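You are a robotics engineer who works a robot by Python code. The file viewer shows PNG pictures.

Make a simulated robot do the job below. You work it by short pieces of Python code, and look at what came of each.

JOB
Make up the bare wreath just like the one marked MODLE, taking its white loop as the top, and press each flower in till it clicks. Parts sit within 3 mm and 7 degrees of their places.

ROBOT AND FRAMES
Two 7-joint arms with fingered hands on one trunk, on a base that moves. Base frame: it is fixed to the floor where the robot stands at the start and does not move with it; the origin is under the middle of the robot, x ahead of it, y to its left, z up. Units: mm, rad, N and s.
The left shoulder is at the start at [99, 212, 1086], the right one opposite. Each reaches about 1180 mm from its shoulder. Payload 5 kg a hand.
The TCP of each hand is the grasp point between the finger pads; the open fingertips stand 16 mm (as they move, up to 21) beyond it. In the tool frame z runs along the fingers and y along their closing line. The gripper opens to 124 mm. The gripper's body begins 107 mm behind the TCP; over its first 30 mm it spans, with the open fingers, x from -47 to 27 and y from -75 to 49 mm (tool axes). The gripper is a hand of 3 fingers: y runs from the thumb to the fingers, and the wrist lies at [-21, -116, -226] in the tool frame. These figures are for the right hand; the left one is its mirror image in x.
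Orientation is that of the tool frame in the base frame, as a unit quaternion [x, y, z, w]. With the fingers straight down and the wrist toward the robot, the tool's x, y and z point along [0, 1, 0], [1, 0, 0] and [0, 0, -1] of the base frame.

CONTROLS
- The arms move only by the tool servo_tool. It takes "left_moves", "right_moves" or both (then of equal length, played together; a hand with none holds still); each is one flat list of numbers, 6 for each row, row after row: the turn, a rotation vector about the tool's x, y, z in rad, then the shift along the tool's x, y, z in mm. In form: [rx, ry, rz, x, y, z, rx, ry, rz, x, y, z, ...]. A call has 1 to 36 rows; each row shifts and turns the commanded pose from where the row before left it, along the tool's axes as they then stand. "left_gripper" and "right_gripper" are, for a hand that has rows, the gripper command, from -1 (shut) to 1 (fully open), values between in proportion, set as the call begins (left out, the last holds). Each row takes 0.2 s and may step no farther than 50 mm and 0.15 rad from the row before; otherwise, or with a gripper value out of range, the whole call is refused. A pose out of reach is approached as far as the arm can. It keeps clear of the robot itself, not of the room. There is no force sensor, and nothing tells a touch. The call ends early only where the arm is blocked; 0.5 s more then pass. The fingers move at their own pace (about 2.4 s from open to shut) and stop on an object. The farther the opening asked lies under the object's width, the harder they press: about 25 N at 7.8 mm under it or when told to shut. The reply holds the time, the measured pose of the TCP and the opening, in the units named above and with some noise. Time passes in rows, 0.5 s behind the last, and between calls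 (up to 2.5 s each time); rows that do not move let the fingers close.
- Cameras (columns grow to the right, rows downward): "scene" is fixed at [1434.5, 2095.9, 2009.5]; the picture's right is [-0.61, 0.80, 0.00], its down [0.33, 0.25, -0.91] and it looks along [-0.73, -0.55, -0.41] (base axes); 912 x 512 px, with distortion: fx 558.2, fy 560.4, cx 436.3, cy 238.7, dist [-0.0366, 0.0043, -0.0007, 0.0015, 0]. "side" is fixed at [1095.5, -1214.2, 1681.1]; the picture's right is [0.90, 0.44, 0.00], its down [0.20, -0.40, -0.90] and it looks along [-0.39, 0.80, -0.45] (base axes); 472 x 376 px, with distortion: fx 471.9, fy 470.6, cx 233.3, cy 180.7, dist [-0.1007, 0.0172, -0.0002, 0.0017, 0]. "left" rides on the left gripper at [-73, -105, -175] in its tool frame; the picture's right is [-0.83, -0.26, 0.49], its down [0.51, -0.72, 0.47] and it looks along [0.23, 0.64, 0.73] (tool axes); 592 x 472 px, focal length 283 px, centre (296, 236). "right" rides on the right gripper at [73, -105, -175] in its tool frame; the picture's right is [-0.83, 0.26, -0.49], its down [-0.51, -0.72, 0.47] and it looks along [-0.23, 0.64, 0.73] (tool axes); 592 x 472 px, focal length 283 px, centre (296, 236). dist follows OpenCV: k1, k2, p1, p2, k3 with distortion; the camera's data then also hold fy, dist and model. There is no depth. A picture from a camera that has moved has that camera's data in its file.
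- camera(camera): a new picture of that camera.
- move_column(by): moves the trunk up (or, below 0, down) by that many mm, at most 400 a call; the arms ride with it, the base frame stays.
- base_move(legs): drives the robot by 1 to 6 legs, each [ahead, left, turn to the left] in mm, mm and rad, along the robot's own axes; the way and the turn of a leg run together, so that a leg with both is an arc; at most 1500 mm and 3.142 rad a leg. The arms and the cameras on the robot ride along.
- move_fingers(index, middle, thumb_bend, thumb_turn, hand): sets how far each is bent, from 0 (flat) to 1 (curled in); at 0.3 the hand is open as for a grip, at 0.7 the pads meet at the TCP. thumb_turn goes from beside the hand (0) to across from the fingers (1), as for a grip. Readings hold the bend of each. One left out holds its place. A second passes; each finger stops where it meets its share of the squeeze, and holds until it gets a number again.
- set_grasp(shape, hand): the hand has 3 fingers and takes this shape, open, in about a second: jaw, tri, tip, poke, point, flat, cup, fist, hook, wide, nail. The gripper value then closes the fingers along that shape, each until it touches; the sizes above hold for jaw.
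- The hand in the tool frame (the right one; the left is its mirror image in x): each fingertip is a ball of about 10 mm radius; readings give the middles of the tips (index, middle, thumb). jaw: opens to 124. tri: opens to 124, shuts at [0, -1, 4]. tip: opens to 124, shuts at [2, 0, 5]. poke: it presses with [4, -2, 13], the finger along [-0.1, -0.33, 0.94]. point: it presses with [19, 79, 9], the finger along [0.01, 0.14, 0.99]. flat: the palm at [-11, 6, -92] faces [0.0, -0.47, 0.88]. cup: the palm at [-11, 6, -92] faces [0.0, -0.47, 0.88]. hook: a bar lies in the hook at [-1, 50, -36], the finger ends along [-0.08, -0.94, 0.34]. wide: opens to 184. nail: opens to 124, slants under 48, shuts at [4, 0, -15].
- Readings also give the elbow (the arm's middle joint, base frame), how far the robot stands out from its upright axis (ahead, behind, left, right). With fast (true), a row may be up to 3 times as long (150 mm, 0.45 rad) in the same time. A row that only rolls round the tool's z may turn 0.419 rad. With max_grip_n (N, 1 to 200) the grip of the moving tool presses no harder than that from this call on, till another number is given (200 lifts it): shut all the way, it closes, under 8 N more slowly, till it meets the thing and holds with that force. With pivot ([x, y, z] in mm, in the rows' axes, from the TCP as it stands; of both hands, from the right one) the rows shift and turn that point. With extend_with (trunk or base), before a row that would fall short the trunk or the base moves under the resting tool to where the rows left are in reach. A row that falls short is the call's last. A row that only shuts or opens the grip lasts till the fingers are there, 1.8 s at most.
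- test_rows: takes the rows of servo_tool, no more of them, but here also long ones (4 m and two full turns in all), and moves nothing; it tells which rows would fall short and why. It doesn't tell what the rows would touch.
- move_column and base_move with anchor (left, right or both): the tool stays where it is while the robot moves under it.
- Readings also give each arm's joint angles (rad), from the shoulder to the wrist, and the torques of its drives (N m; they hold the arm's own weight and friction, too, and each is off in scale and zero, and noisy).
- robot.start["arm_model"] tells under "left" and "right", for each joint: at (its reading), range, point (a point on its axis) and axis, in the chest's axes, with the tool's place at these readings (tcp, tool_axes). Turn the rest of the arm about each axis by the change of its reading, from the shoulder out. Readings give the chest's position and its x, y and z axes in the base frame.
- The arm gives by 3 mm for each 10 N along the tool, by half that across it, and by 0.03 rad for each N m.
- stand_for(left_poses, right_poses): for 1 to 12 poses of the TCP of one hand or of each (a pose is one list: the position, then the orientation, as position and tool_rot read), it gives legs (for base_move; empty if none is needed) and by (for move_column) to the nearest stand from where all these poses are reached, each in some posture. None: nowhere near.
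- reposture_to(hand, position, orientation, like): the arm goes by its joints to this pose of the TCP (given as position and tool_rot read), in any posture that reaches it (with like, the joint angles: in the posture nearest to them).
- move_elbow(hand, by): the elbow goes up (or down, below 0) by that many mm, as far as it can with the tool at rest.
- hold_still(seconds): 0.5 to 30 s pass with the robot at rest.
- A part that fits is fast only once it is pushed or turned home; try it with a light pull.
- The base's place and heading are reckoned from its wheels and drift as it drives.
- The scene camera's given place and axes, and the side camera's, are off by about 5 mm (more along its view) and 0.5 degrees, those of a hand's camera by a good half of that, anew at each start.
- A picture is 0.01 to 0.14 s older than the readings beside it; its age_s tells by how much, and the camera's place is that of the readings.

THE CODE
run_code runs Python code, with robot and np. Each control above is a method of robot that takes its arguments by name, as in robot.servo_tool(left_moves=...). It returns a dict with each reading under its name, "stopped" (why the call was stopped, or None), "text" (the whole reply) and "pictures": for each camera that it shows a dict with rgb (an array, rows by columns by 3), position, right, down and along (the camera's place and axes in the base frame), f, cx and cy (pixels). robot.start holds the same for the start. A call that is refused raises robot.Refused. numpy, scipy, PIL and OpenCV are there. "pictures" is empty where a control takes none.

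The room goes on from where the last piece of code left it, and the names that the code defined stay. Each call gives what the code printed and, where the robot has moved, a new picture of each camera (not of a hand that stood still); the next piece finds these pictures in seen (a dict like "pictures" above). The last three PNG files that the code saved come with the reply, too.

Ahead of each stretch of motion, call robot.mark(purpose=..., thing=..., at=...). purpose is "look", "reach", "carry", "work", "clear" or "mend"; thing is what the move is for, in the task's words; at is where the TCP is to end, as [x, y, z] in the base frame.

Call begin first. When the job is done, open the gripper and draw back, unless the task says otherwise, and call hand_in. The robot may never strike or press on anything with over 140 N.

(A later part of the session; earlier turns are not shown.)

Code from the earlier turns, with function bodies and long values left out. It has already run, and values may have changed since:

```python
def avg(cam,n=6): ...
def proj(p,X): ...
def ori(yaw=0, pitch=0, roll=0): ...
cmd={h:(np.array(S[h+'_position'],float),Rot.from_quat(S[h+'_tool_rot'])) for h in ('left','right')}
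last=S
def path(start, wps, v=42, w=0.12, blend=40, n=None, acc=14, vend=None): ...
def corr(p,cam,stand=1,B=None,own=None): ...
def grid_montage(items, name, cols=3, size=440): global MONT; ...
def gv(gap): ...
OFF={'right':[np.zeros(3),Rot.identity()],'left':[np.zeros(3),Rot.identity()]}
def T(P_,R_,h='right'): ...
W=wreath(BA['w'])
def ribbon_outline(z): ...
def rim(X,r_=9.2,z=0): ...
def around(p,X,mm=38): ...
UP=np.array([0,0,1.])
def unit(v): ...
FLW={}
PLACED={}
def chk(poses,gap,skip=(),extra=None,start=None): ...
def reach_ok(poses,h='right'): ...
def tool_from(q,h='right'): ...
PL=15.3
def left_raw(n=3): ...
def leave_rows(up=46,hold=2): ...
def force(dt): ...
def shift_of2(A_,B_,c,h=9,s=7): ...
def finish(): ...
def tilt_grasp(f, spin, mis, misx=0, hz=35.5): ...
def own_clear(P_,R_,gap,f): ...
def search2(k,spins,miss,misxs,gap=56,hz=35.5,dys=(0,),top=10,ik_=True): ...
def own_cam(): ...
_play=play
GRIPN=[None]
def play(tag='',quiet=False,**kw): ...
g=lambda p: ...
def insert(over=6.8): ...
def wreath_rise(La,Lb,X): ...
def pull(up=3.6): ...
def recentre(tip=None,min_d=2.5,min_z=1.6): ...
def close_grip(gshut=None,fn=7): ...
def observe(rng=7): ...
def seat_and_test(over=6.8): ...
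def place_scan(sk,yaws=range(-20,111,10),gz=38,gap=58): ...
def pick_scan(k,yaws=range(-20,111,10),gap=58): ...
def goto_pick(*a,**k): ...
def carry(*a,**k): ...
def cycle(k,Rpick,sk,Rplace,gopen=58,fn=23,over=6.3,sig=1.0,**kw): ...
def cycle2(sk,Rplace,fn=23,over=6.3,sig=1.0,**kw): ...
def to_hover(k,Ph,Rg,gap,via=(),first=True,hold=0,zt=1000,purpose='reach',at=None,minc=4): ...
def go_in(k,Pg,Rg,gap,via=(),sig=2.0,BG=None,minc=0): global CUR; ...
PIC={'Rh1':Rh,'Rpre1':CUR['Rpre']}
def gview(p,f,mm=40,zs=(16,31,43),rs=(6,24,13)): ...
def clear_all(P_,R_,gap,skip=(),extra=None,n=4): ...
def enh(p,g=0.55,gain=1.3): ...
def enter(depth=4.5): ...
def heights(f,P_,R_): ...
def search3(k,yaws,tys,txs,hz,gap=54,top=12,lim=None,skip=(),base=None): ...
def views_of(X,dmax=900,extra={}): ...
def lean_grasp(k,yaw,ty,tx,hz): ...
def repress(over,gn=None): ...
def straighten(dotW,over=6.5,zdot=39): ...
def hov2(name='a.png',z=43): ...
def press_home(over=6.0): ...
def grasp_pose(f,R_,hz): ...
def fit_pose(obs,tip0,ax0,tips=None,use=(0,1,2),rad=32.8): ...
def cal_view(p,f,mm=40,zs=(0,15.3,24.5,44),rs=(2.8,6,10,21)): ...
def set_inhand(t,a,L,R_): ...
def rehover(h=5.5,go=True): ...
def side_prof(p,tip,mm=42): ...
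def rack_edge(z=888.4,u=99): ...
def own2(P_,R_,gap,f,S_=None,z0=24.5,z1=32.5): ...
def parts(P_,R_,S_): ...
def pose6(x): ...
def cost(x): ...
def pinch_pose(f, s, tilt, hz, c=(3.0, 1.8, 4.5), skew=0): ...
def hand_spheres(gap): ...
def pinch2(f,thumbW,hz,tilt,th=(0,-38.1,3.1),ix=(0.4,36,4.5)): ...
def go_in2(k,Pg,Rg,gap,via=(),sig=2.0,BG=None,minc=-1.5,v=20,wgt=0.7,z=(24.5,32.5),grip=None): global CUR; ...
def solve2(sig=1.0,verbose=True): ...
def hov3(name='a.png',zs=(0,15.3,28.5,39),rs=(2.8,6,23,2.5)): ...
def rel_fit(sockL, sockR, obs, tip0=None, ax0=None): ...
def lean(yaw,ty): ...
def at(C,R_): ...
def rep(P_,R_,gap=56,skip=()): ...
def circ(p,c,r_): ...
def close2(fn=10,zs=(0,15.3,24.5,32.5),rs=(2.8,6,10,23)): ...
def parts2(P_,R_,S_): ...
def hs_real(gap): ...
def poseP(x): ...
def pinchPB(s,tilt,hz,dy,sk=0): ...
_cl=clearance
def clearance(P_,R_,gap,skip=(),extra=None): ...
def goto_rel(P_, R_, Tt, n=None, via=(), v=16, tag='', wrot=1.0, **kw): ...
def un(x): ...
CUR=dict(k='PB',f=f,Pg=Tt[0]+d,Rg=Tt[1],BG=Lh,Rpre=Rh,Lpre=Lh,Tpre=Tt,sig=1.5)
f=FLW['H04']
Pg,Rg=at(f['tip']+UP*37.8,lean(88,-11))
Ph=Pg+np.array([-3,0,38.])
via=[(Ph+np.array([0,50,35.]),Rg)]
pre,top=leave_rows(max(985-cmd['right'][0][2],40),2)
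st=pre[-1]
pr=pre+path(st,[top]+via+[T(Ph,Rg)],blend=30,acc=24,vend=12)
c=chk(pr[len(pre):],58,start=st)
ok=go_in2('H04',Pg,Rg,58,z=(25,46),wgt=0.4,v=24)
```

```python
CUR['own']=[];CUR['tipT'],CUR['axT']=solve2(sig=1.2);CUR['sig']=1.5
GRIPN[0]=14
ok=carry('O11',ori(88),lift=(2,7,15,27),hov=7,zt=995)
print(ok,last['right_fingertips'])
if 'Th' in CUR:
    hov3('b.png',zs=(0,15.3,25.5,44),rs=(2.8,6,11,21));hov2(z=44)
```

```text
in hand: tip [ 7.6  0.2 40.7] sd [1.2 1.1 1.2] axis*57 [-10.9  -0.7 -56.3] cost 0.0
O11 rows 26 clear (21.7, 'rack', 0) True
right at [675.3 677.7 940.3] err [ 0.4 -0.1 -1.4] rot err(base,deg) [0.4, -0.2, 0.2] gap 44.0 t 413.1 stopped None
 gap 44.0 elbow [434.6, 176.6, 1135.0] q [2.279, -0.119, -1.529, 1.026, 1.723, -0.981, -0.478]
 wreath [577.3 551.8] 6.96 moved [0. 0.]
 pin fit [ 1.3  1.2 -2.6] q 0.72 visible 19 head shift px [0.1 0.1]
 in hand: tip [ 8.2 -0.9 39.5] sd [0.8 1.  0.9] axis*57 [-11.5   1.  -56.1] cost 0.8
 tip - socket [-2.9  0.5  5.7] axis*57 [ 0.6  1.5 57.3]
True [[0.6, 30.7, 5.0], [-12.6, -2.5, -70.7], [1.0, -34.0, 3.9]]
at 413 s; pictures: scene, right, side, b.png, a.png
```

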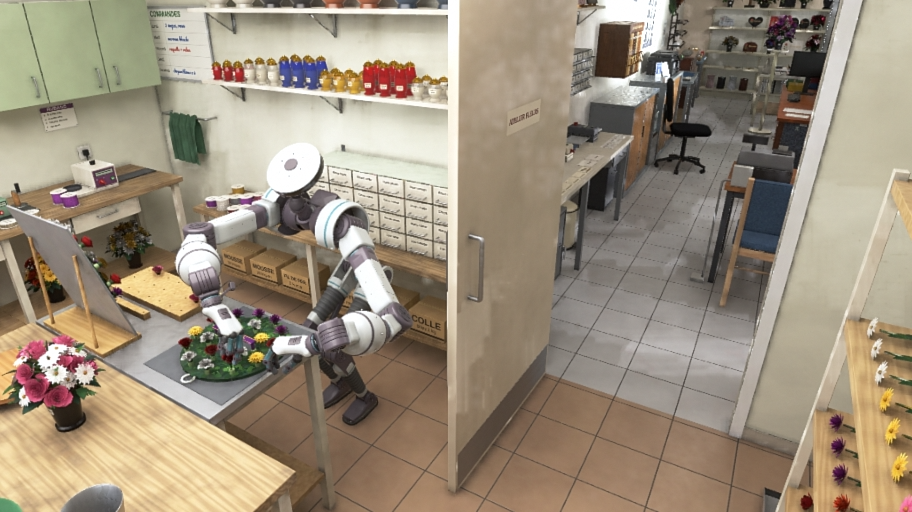

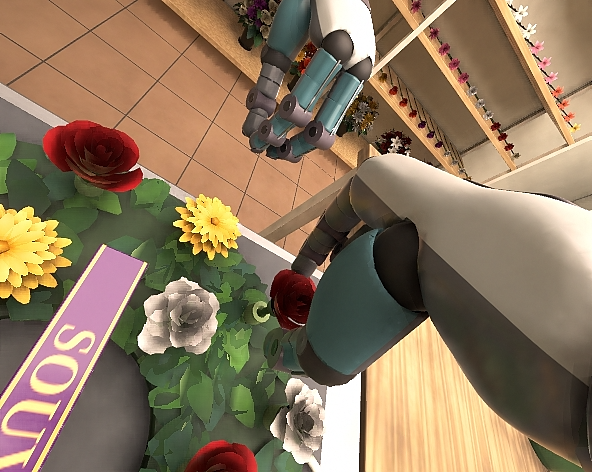

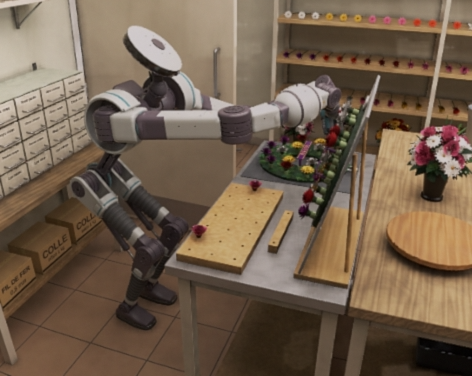

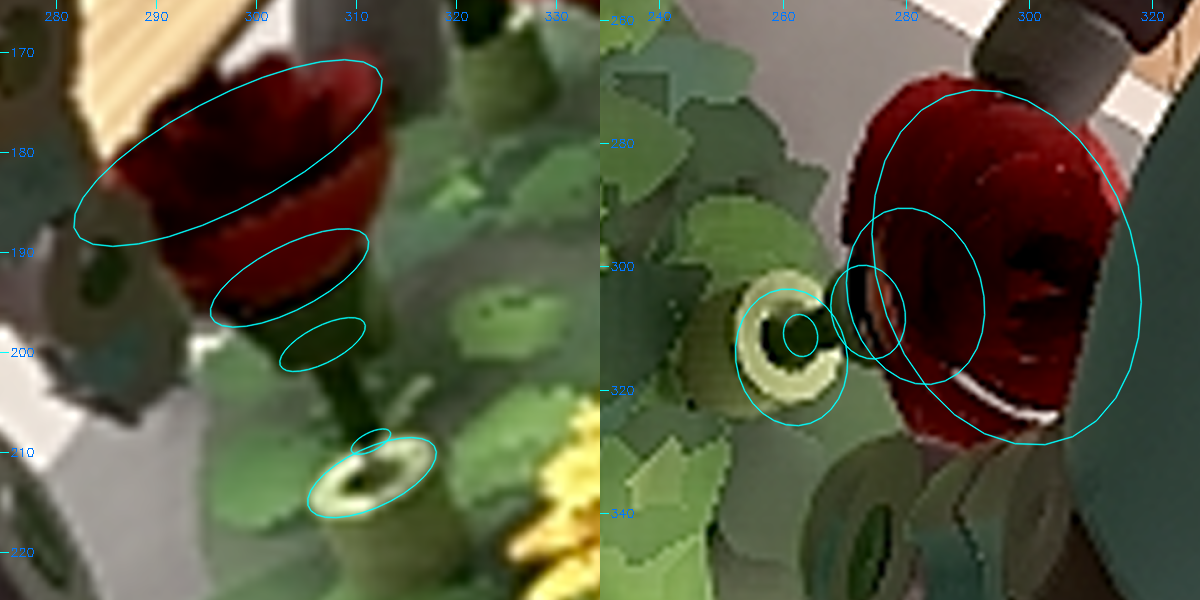

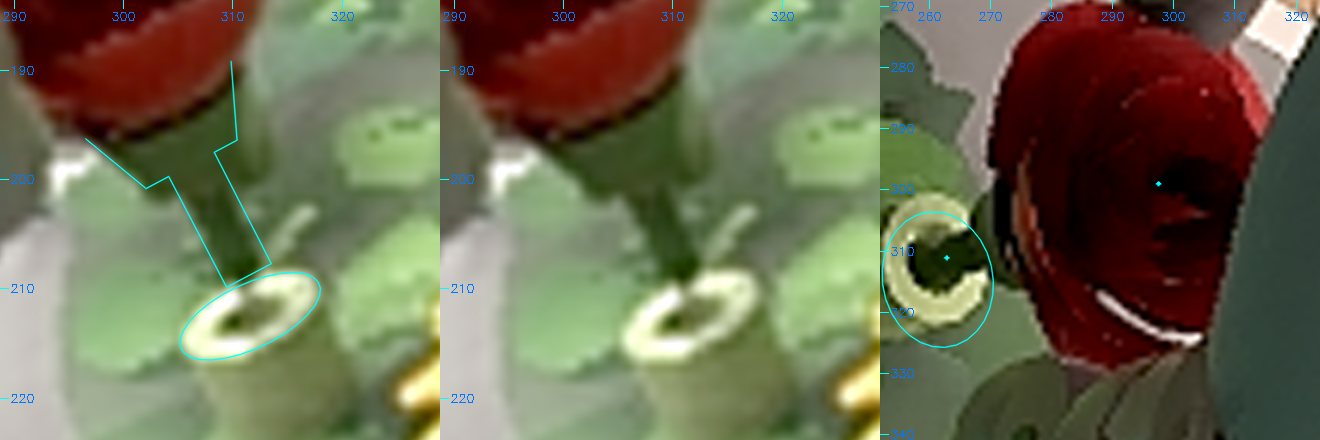

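```python
t,a,(L2_,R2_)=rel_fit((311.6,212.4),(261,311.3),[('L',(310.6,207),2.5,.8),('L',(306.3,199),15.3,.8),('L',(303.2,192.7),25.5,1.0),('R',(266.5,310.1),6,1.2),('R',(273.3,307.7),15.3,1.0),('R',(296,298.5),41,2.5)])
Tt2=tool_from(R2_);tp=Tt2[0]+Tt2[1].apply(CUR['tipT']);ap=Tt2[1].apply(CUR['axT'])
t=0.5*(t+tp);a=unit(0.4*a+ap);print(t-W['O11'],a*57.3)
set_inhand(t,a,CUR['Lh'],R2_)
GRIPN[0]=21
enter(5.0)
X=W['O11']
grid_montage([around(enh(p,.6,1.25),X+UP*12,34)+(proj(p,rim(X)),proj(p,[X+UP*39])) for p in(CUR['Le'],CUR['Re'])],'a.png',cols=2,size=600)
```

```text
socket by left [-0.1 -0.1  0. ] by right [-1.5  2.2  0. ]
tip [674.6 675.3 897.6] axis*57 [ 1.   4.  57.1] sd [0.9 0.9 0.6] [3.1 3.1] res [ 0.3 -0.1  0.3  0.1 -0.2 -0.   0.1  0.1  0.3 -0.2 -0.4  0.2]
prior tip [-1.3 -1.6  5.6] axis [ 0.6  1.5 57.3] -> tip [-1.1 -2.1  4.7]
[-1.2 -1.9  5.2] [ 0.7  2.2 57.3]
 wreath [577.3 551.8] 6.96 moved [0. 0.]
 entered: tip - socket [-0.1 -0.3 -2.7] give 2.3 force [ 0.4 -0.3  0. ] slip [-0.2 -0. ]
at 414 s; pictures: scene, right, side, a.png
```

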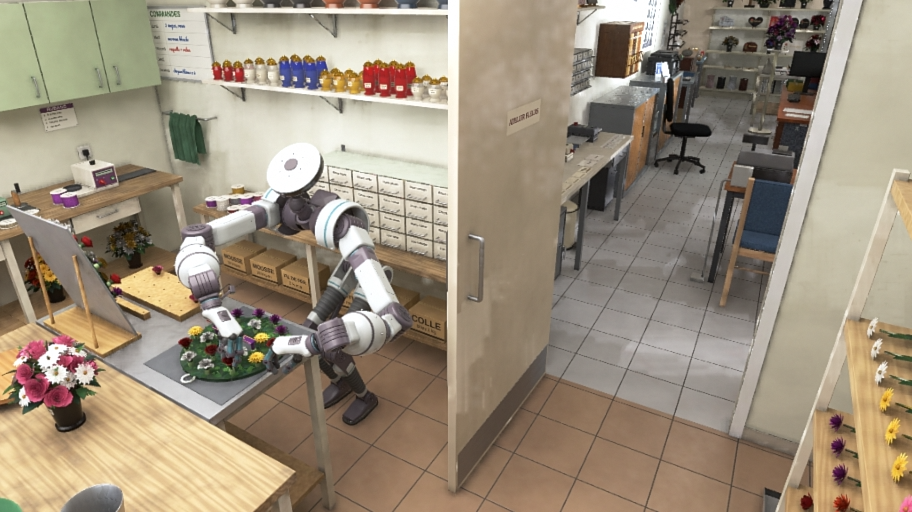

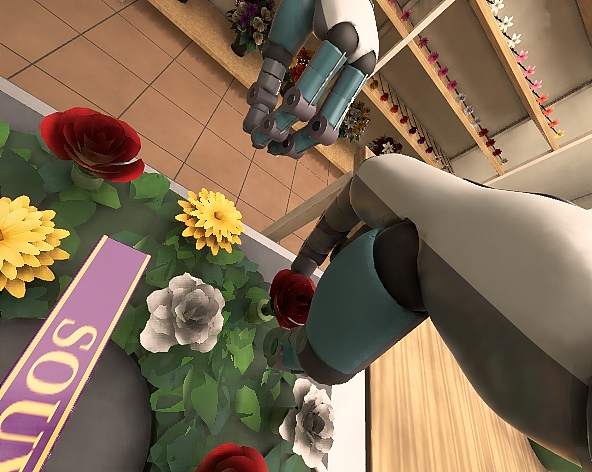

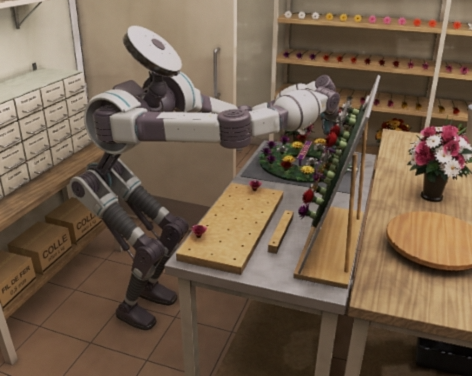

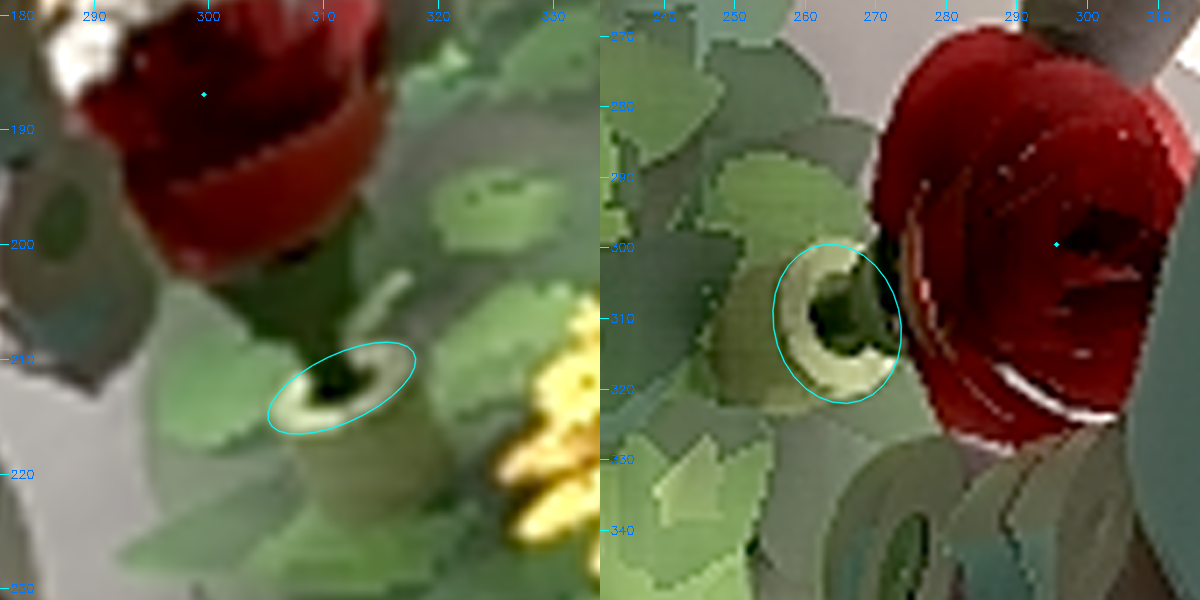

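```python
CUR['zseat']-=0.7
ok=press_home(5.9)
print(last['right_fingertips'])
```

```text
wreath [577.3 551.8] 6.96 moved [0. 0.]
 pressed: tip - socket [ -0.2   1.3 -14.5] give 7.4 force [ 1.2 -2.8 12.2] gap 44.3 slip [ 0.9 -0.2]
 pull: flower rose 2.9 mm, wreath beside it rose 2.9 mm own view of wreath moved px [-2.1  0.1] force [-0.3 -1.7 -3.5]
 wreath near it rose 3.6 (4 patches)
fast
[[0.6, 30.7, 5.0], [-12.6, -2.5, -70.7], [0.2, -33.1, 3.1]]
at 416 s; pictures: scene, right, side, a.png
```

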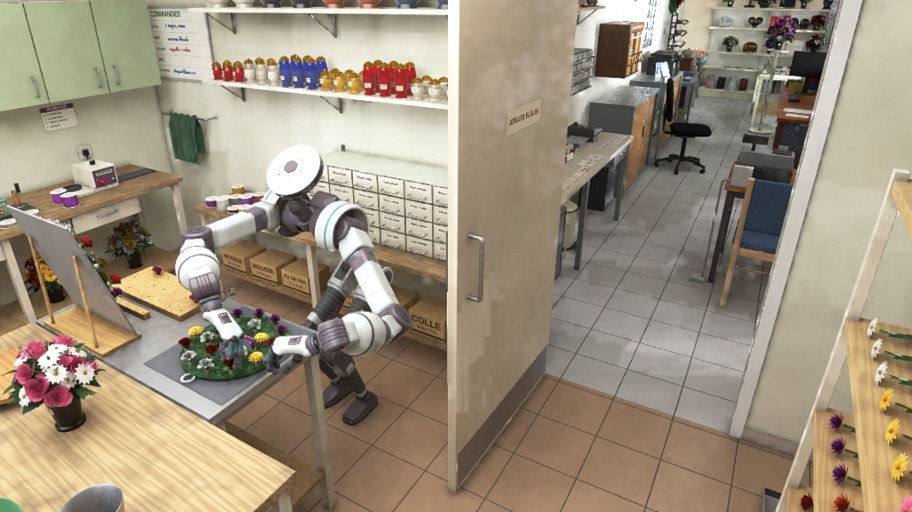

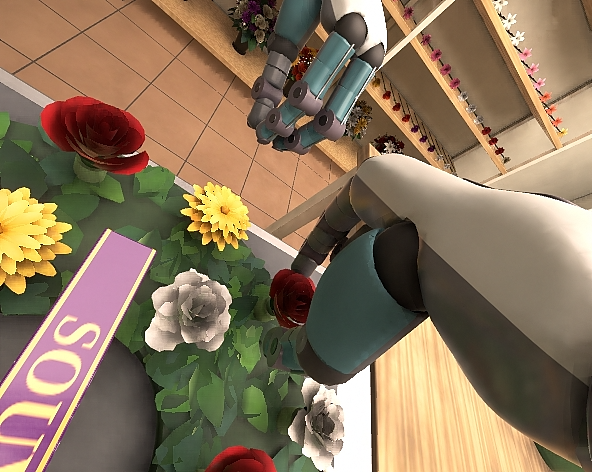

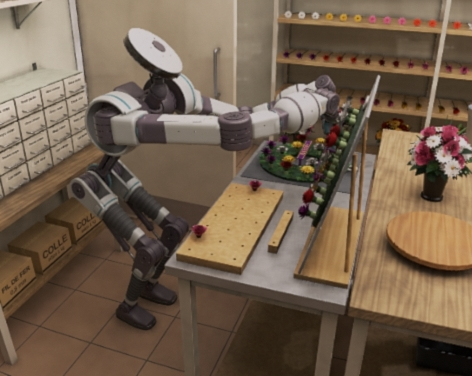

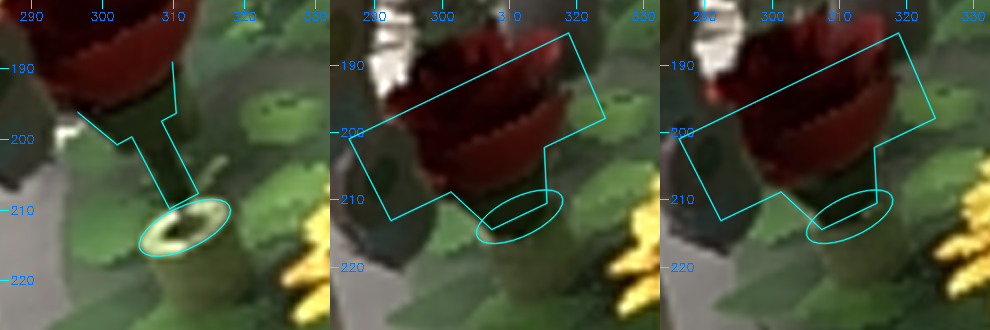

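```python
import inspect
finish()
rows,top=leave_rows(58,hold=2)
ps=rows+path(rows[-1],[top],v=30)
print(chk(ps,58,skip=('O11',)))
play('let go',right=ps,right_gripper=gv(58))
print(cmd['right'][0])
```

```text
(23.0, 'I8', 0)
right at [674.7 678.2 976.8] err [-0.9  0.1 -2.3] rot err(base,deg) [0.14, -0.24, 0.16] gap 58.5 t 419.5 stopped None
[675.6 678.1 979.1]
at 420 s; pictures: scene, right, side
```

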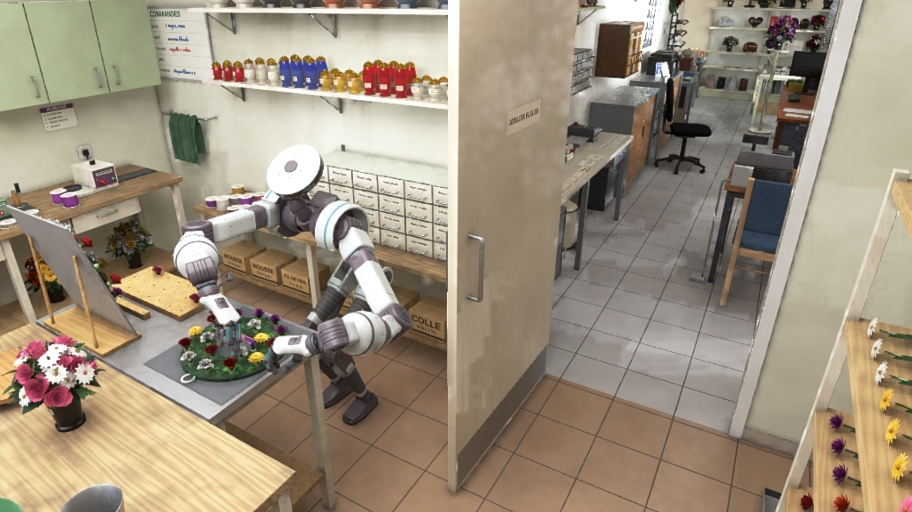

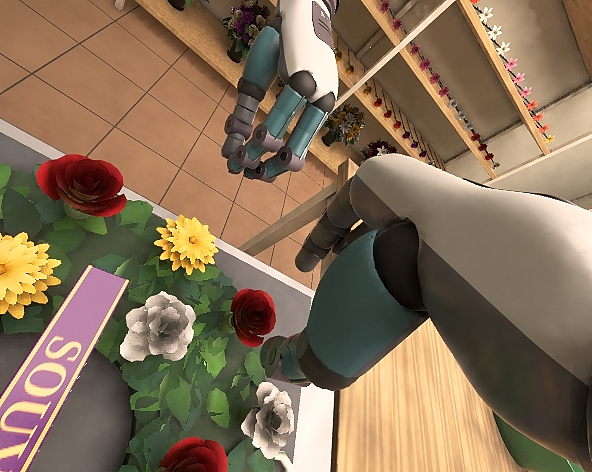

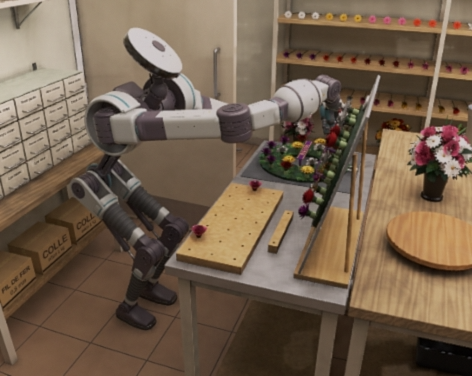

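```python
PLACED.setdefault('O11','red')
L=corr(left_raw(4),'left') if 'corr' in globals() else None
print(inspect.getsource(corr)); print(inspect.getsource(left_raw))
R=corr(avg('right',4),'right')
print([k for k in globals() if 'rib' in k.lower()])
it=[]
for p in (L,R):
    it.append((p,tuple(proj(p,(W['I3']+W['I7'])/2+[0,0,32])),130,proj(p,ribbon_outline(32))))
grid_montage(it,'a.png',cols=2,size=780)
```

```text
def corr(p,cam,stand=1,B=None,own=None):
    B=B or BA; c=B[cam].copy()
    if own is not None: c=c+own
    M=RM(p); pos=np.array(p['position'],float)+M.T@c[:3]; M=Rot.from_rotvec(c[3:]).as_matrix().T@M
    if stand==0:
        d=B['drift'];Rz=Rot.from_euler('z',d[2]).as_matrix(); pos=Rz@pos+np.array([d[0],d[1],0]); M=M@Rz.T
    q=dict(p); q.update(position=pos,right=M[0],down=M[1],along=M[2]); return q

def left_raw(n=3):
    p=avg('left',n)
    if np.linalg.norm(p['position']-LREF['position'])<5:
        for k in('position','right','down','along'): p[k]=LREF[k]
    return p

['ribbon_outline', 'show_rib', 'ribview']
at 420 s; pictures: a.png
```

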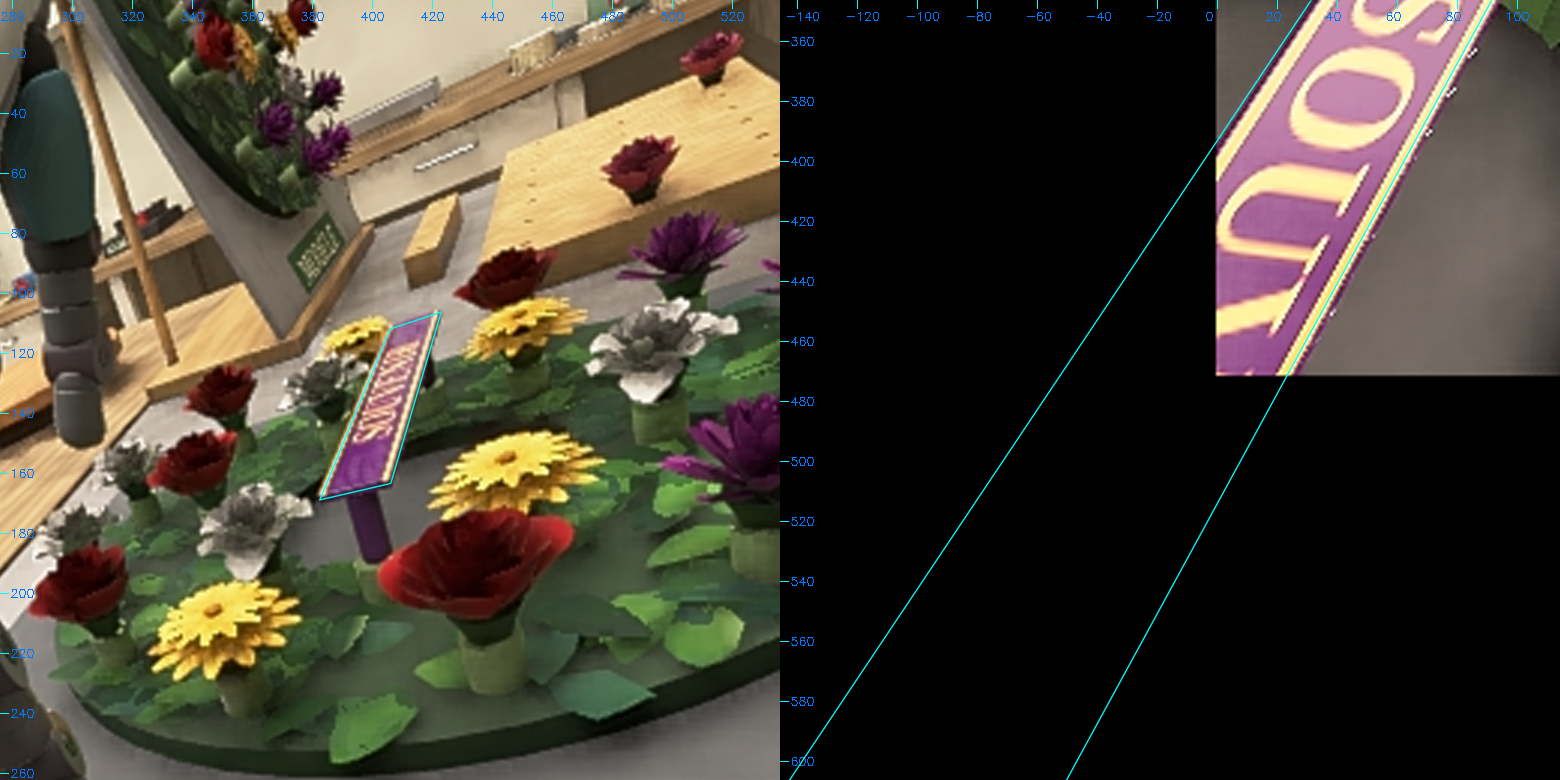

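```python
Cr=(W['I3']+W['I7'])/2+[0.7,0,30.5]
for yaw,ty in ((7,0),(7,8),(7,-8)):
    Rr=lean(yaw,ty)
    Pg,_=at(Cr,Rr)
    print(yaw,ty,Pg,clear_all(Pg,Rr,44,n=4))
Rr=lean(7,0);Pg,_=at(Cr,Rr)
wps=[T(Pg+UP*52,Rr),T(Pg+UP*22,Rr)]
ps=path(cmd['right'],wps,v=42,w=0.14,blend=25)
print(len(ps),chk(ps,50),reach_ok(ps+[T(Pg,Rr)]))
print(OFF['right'][0],np.degrees(OFF['right'][1].as_rotvec()))
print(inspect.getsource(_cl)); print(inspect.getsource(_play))
print({k:last[k] for k in last if 'right' in k})
```

```text
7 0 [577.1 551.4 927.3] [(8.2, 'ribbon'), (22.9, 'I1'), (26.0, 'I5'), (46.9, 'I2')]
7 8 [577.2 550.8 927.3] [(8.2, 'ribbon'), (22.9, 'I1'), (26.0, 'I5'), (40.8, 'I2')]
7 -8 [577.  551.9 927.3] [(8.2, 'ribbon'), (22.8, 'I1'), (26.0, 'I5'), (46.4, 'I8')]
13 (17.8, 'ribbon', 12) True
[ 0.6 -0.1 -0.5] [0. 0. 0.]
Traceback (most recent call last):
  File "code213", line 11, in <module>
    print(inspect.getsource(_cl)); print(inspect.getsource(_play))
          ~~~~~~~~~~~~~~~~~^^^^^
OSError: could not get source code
at 420 s; pictures: scene, side
```

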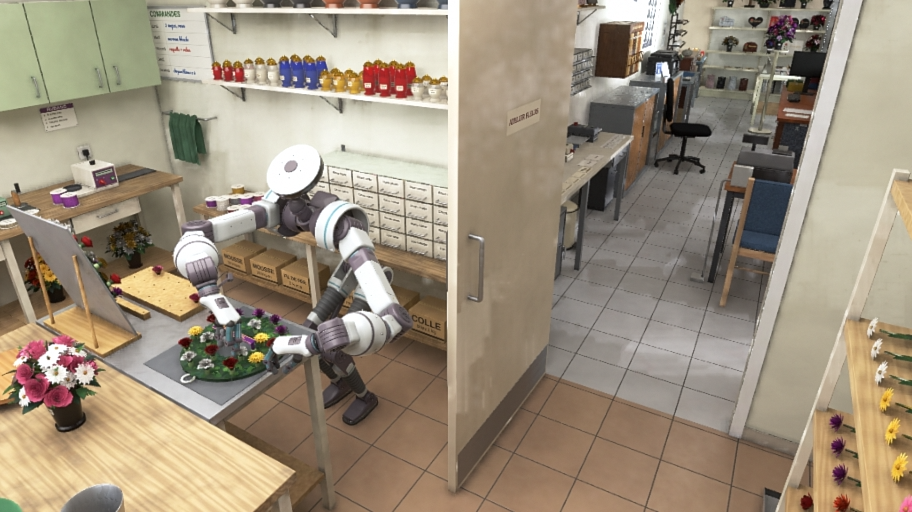

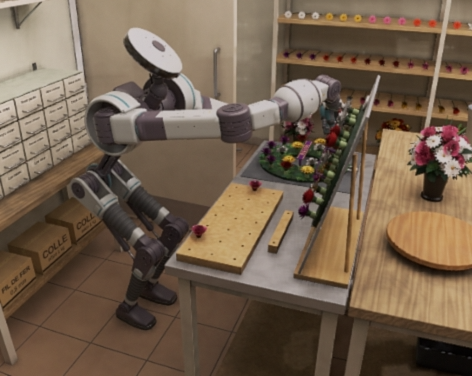

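```python
wps=[T(Pg+UP*52,Rr),T(Pg,Rr)]
ps=path(cmd['right'],wps,v=42,w=0.14,blend=25,vend=9)
print(len(ps),chk(ps,46))
robot.mark(purpose='reach',thing='ribbon',at=Pg.tolist())
play('to ribbon',right=ps,right_gripper=gv(46))
L0=corr(left_raw(4),'left');R0=corr(avg('right',4),'right')
print({k:np.round(last[k],1).tolist() for k in last if 'right' in k and 'tip' in k})
it=[]
for p in (L0,R0):
    it.append((p,tuple(proj(p,(W['I3']+W['I7'])/2+[0,0,32])),80 if p is L0 else 150,proj(p,ribbon_outline(32))))
grid_montage(it,'a.png',cols=2,size=780)
```

```text
15 (8.6, 'ribbon', 14)
right at [577.5 551.  925.1] err [ 1.  -0.5 -2.7] rot err(base,deg) [0.11, -0.4, 0.13] gap 45.8 t 423.0 stopped None
{'right_fingertips': [[-0.3, 32.7, 4.6], [-13.1, -4.1, -55.4], [-0.3, -33.9, 2.6]]}
at 423 s; pictures: scene, right, side, a.png
```

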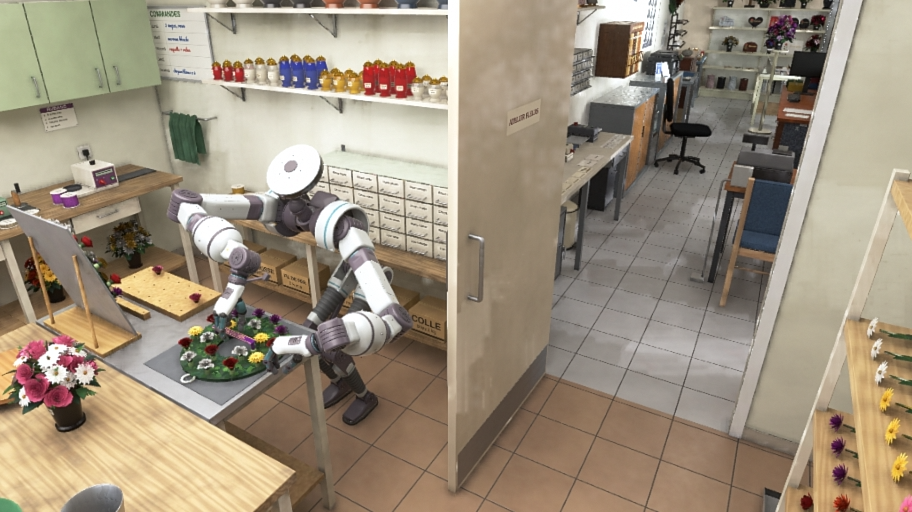

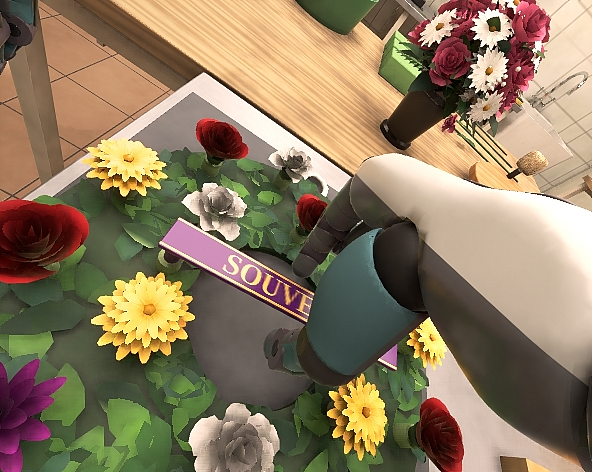

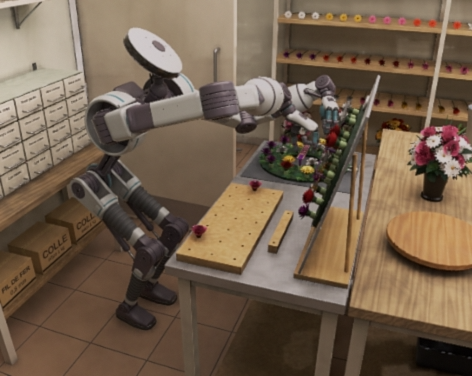

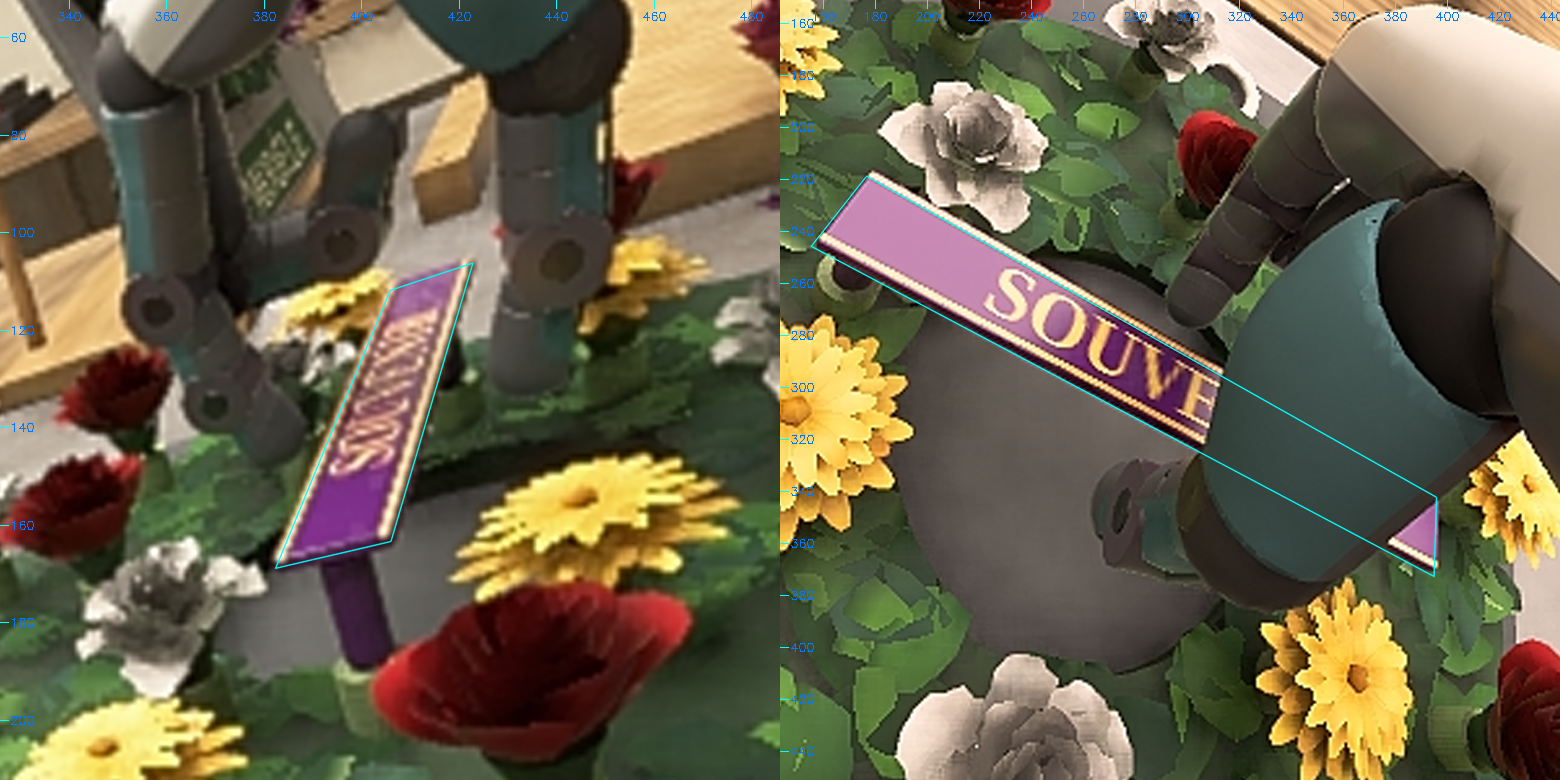

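```python
robot.mark(purpose='work',thing='ribbon',at=(Pg+UP*5).tolist())
c0=cmd['right']
play('pinch',right=[c0],right_gripper=-1,max_grip_n=12)
L1=corr(left_raw(4),'left');R1=corr(avg('right',4),'right')
print({k:np.round(last[k],1).tolist() for k in last if 'right' in k and 'tip' in k})
def ribmeas(La,Lb):
    u=(W['I7']-W['I3']);u/=np.linalg.norm(u)
    for nm,P in (('S end',W['I7']+u*8+[0,0,32]),('S letter',(W['I7']+W['I3'])/2+u*42+[0,0,32]),('R end',W['I3']-u*8+[0,0,32]),('S socket',W['I7']+[0,0,-3]),('R socket',W['I3']+[0,0,-3]),('I6',W['I6']+[0,0,30]),('I8',W['I8']+[0,0,30]),('O9',W['O9']+[0,0,30]),('O10',W['O10']+[0,0,30]),('O11',W['O11']+[0,0,30]),('O12',W['O12']+[0,0,30]),('I5',W['I5']+[0,0,30]),('O8',W['O8']+[0,0,30]),('O7',W['O7']+[0,0,30]),('O6',W['O6']+[0,0,30]),('O5',W['O5']+[0,0,30]),('I1',W['I1']+[0,0,30]),('O1',W['O1']+[0,0,30])):
        uv=proj(La,P);dn=proj(La,P+UP)-uv;s=shift_of2(La,Lb,uv,7,7)
        print('%9s'%nm,np.round(uv),'shift px',np.round(s,2),'rise %.1f'%(s@dn/(dn@dn)))
ribmeas(L0,L1)
grid_montage([(p,tuple(proj(L0,(W['I3']+W['I7'])/2+[0,0,22])),70) for p in (L0,L1)],'a.png',cols=2,size=780)
```

```text
right at [577. 551. 925.] err [ 0.5 -0.5 -2.8] rot err(base,deg) [-0.06, -0.41, 0.13] gap 22.6 t 425.0 stopped None
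{'right_fingertips': [[1.9, 17.3, 5.0], [-12.5, -5.5, -64.0], [-0.4, -22.8, 3.5]]}
    S end [394. 166.] shift px [ 1.4 -2.6] rise 2.4
 S letter [401. 145.] shift px [ 1.4 -1.9] rise 1.8
    R end [414. 109.] shift px [-2.1 -0.1] rise 0.8
 S socket [403. 190.] shift px [ 0.2 -0. ] rise -0.0
 R socket [418. 132.] shift px [1.  0.8] rise -1.6
       I6 [444. 149.] shift px [-0. -0.] rise 0.0
       I8 [357. 170.] shift px [-0. -0.] rise 0.1
       O9 [433. 185.] shift px [-0.1  0. ] rise -0.0
      O10 [345. 201.] shift px [-0. -0.] rise 0.0
      O11 [302. 193.] shift px [-0.1 -0. ] rise 0.1
      O12 [298. 174.] shift px [-0. -0.] rise 0.0
       I5 [493. 109.] shift px [-0.2  0. ] rise -0.0
       O8 [531. 143.] shift px [-0.   0.1] rise -0.1
       O7 [576. 100.] shift px [-0.2  0. ] rise -0.0
       O6 [555.  79.] shift px [-0. -0.] rise 0.0
       O5 [503.  79.] shift px [-0.2  0. ] rise -0.0
       I1 [341. 153.] shift px [-0.  0.] rise -0.0
       O1 [316. 152.] shift px [-0.1  0.1] rise -0.0
at 425 s; pictures: scene, right, side, a.png
```

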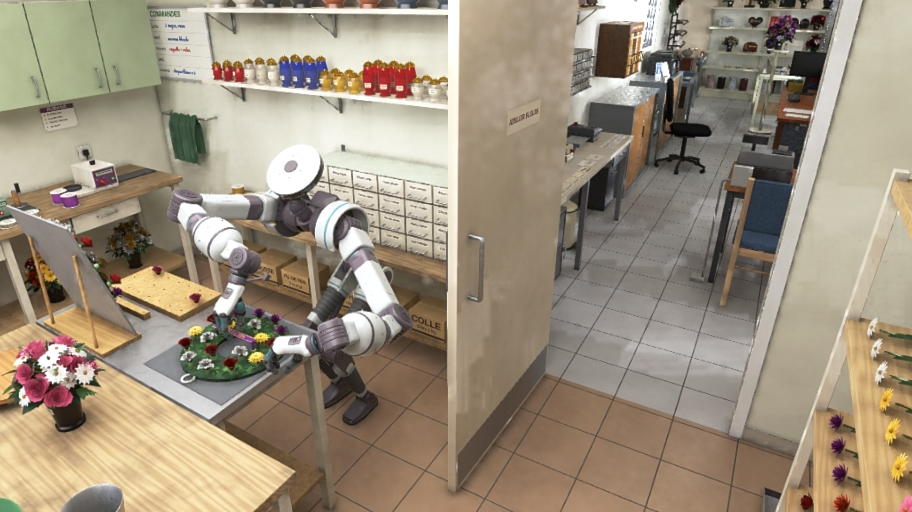

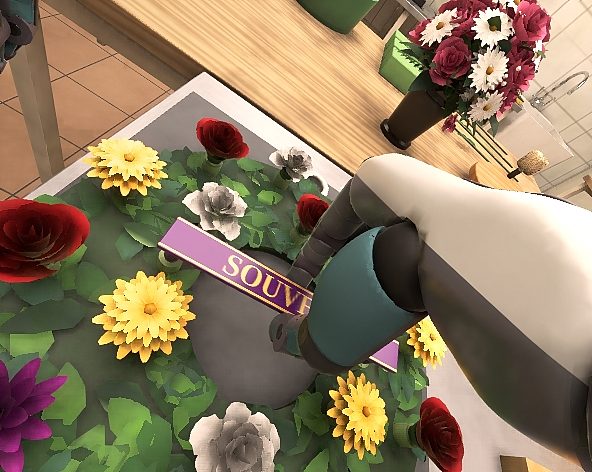

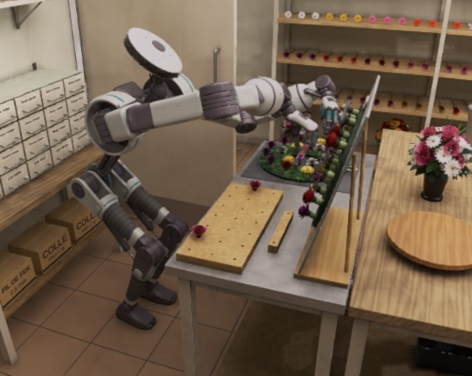

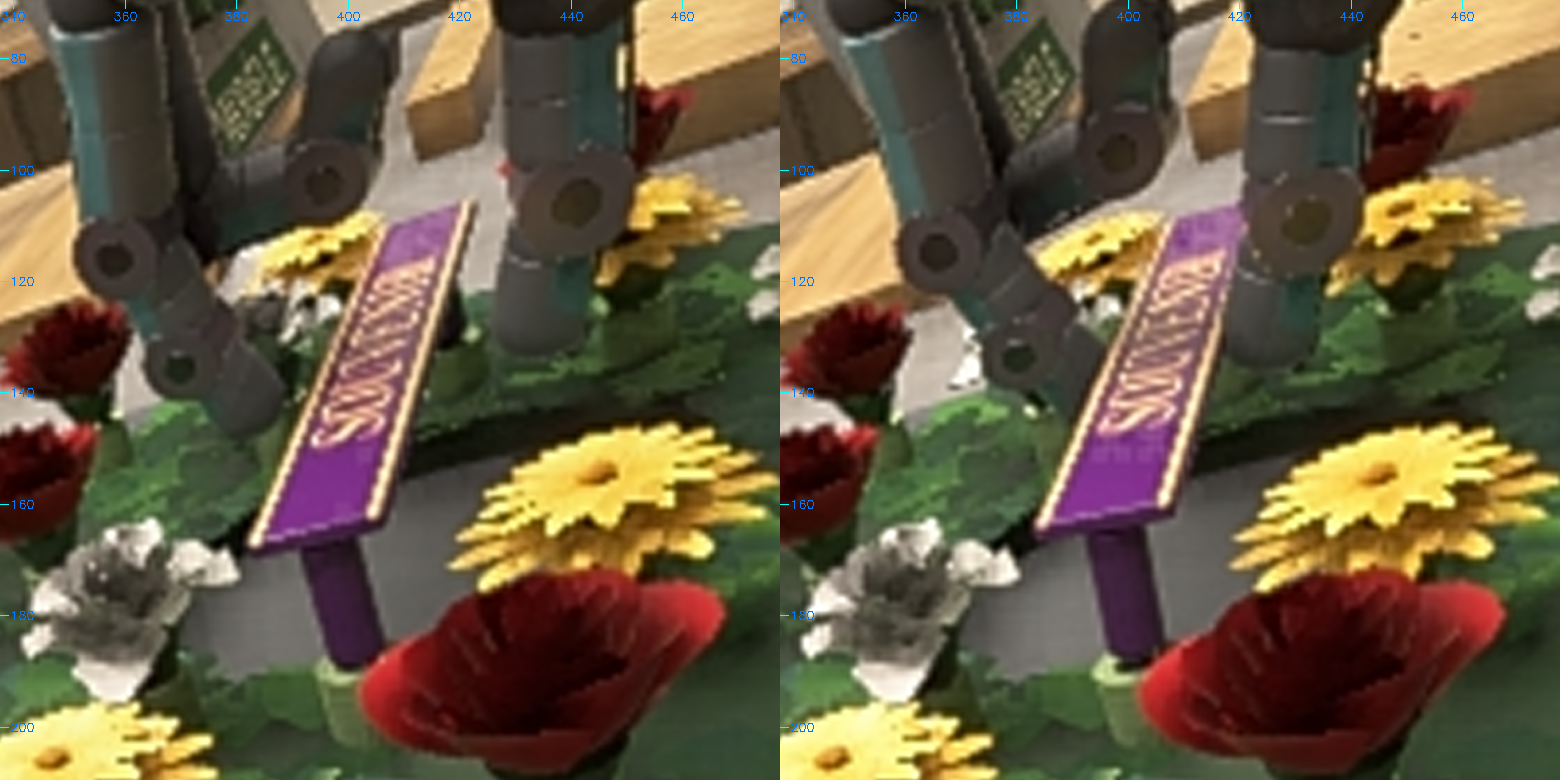

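```python
def vline(P,z0=-12,z1=32): return np.array([P+[0,0,z] for z in np.linspace(z0,z1,6)])
it=[]
for p in (L0,L1):
    it.append((p,tuple(proj(L0,W['I7']+[0,0,14])),24,proj(p,vline(W['I7'])),proj(p,ribbon_outline(32))))
for p in (R0,R1):
    it.append((p,tuple(proj(R0,W['I7']+[0,0,20])),30,proj(p,vline(W['I7'])),proj(p,ribbon_outline(32))))
grid_montage(it,'a.png',cols=2,size=620)
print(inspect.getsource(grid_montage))
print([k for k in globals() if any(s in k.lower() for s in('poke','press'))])
```

```text
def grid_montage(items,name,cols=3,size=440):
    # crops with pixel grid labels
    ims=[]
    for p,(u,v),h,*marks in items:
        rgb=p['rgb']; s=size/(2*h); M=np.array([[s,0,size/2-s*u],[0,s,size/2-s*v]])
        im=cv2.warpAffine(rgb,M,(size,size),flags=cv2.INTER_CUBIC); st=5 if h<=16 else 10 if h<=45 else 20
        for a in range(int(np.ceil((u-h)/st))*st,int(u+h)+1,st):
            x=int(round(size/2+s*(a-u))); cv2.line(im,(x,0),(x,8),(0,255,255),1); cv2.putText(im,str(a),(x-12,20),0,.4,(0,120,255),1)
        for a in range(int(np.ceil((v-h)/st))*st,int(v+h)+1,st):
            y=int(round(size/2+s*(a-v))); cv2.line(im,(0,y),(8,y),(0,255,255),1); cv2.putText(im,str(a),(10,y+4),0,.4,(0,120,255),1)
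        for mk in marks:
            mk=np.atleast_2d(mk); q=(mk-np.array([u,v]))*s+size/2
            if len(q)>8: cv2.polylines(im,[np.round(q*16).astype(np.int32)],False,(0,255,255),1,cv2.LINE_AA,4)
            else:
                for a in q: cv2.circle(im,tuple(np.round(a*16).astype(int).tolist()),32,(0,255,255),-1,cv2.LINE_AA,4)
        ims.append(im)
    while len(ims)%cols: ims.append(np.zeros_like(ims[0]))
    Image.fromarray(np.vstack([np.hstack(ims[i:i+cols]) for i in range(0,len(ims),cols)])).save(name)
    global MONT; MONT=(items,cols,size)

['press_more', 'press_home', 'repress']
at 425 s; pictures: a.png
```

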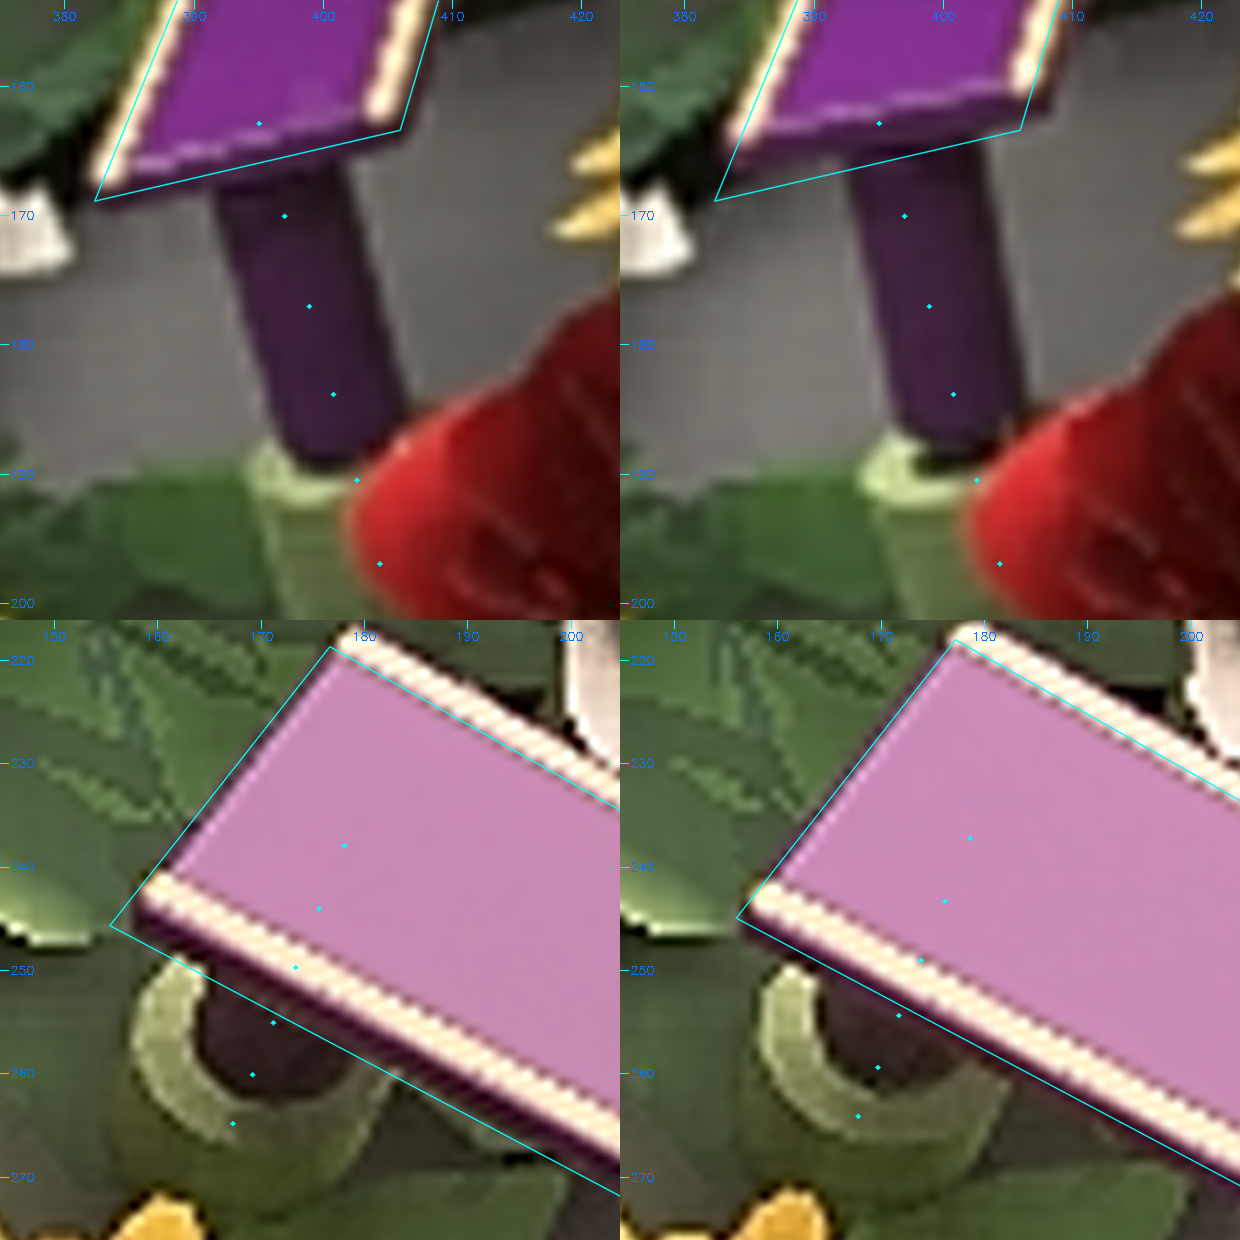

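```python
c0=cmd['right']
Rp_=ori(97,17)
Cm=(W['I3']+W['I7'])/2+[0.5,0,32]
ball=np.array([5,1.3,3.6])
Ptouch=Cm+UP*10-Rp_.apply(ball)
rows=[(c0[0]-UP*1.5,c0[1]),(c0[0]-UP*1.5,c0[1]),(c0[0]+UP*10,c0[1])]
ps=rows+path(rows[-1],[(c0[0]+UP*32,c0[1]),T(Ptouch+UP*38,Rp_)],v=40,w=0.145,blend=12,acc=20)
print(len(ps),chk(ps[2:],44,start=ps[1]),Ptouch)
ok=reach_ok(ps+[T(Ptouch,Rp_),T(Ptouch-UP*16,Rp_)])
print(ok)
for p,r in ps: print(np.round(p,1),np.round(np.degrees((c0[1].inv()*r).magnitude()),1), np.round(clearance(p,r,44)[0],1))
```

```text
16 (7.6, 'ribbon', 0) [583.1 550.1 937.9]
True
[576.5 551.5 926.3] 0.0 7.6
[576.5 551.5 926.3] 0.0 7.6
[576.5 551.5 937.8] 0.0 8.8
[576.5 551.5 955.3] 0.4 19.9
[577.  551.4 961.2] 7.4 24.6
[577.5 551.2 962.6] 15.4 24.4
[578.  551.1 964.1] 23.4 24.0
[578.5 551.  965.5] 31.4 23.5
[579.1 550.9 967. ] 39.4 22.9
[579.6 550.8 968.4] 47.3 22.6
[580.1 550.7 969.9] 55.3 22.5
[580.6 550.6 971.3] 63.3 23.0
[581.2 550.5 972.8] 71.3 23.6
[581.7 550.4 974.2] 79.3 24.3
[582.2 550.3 975.7] 87.3 25.0
[582.5 550.2 976.4] 91.3 25.5
at 425 s; pictures: scene, side
```

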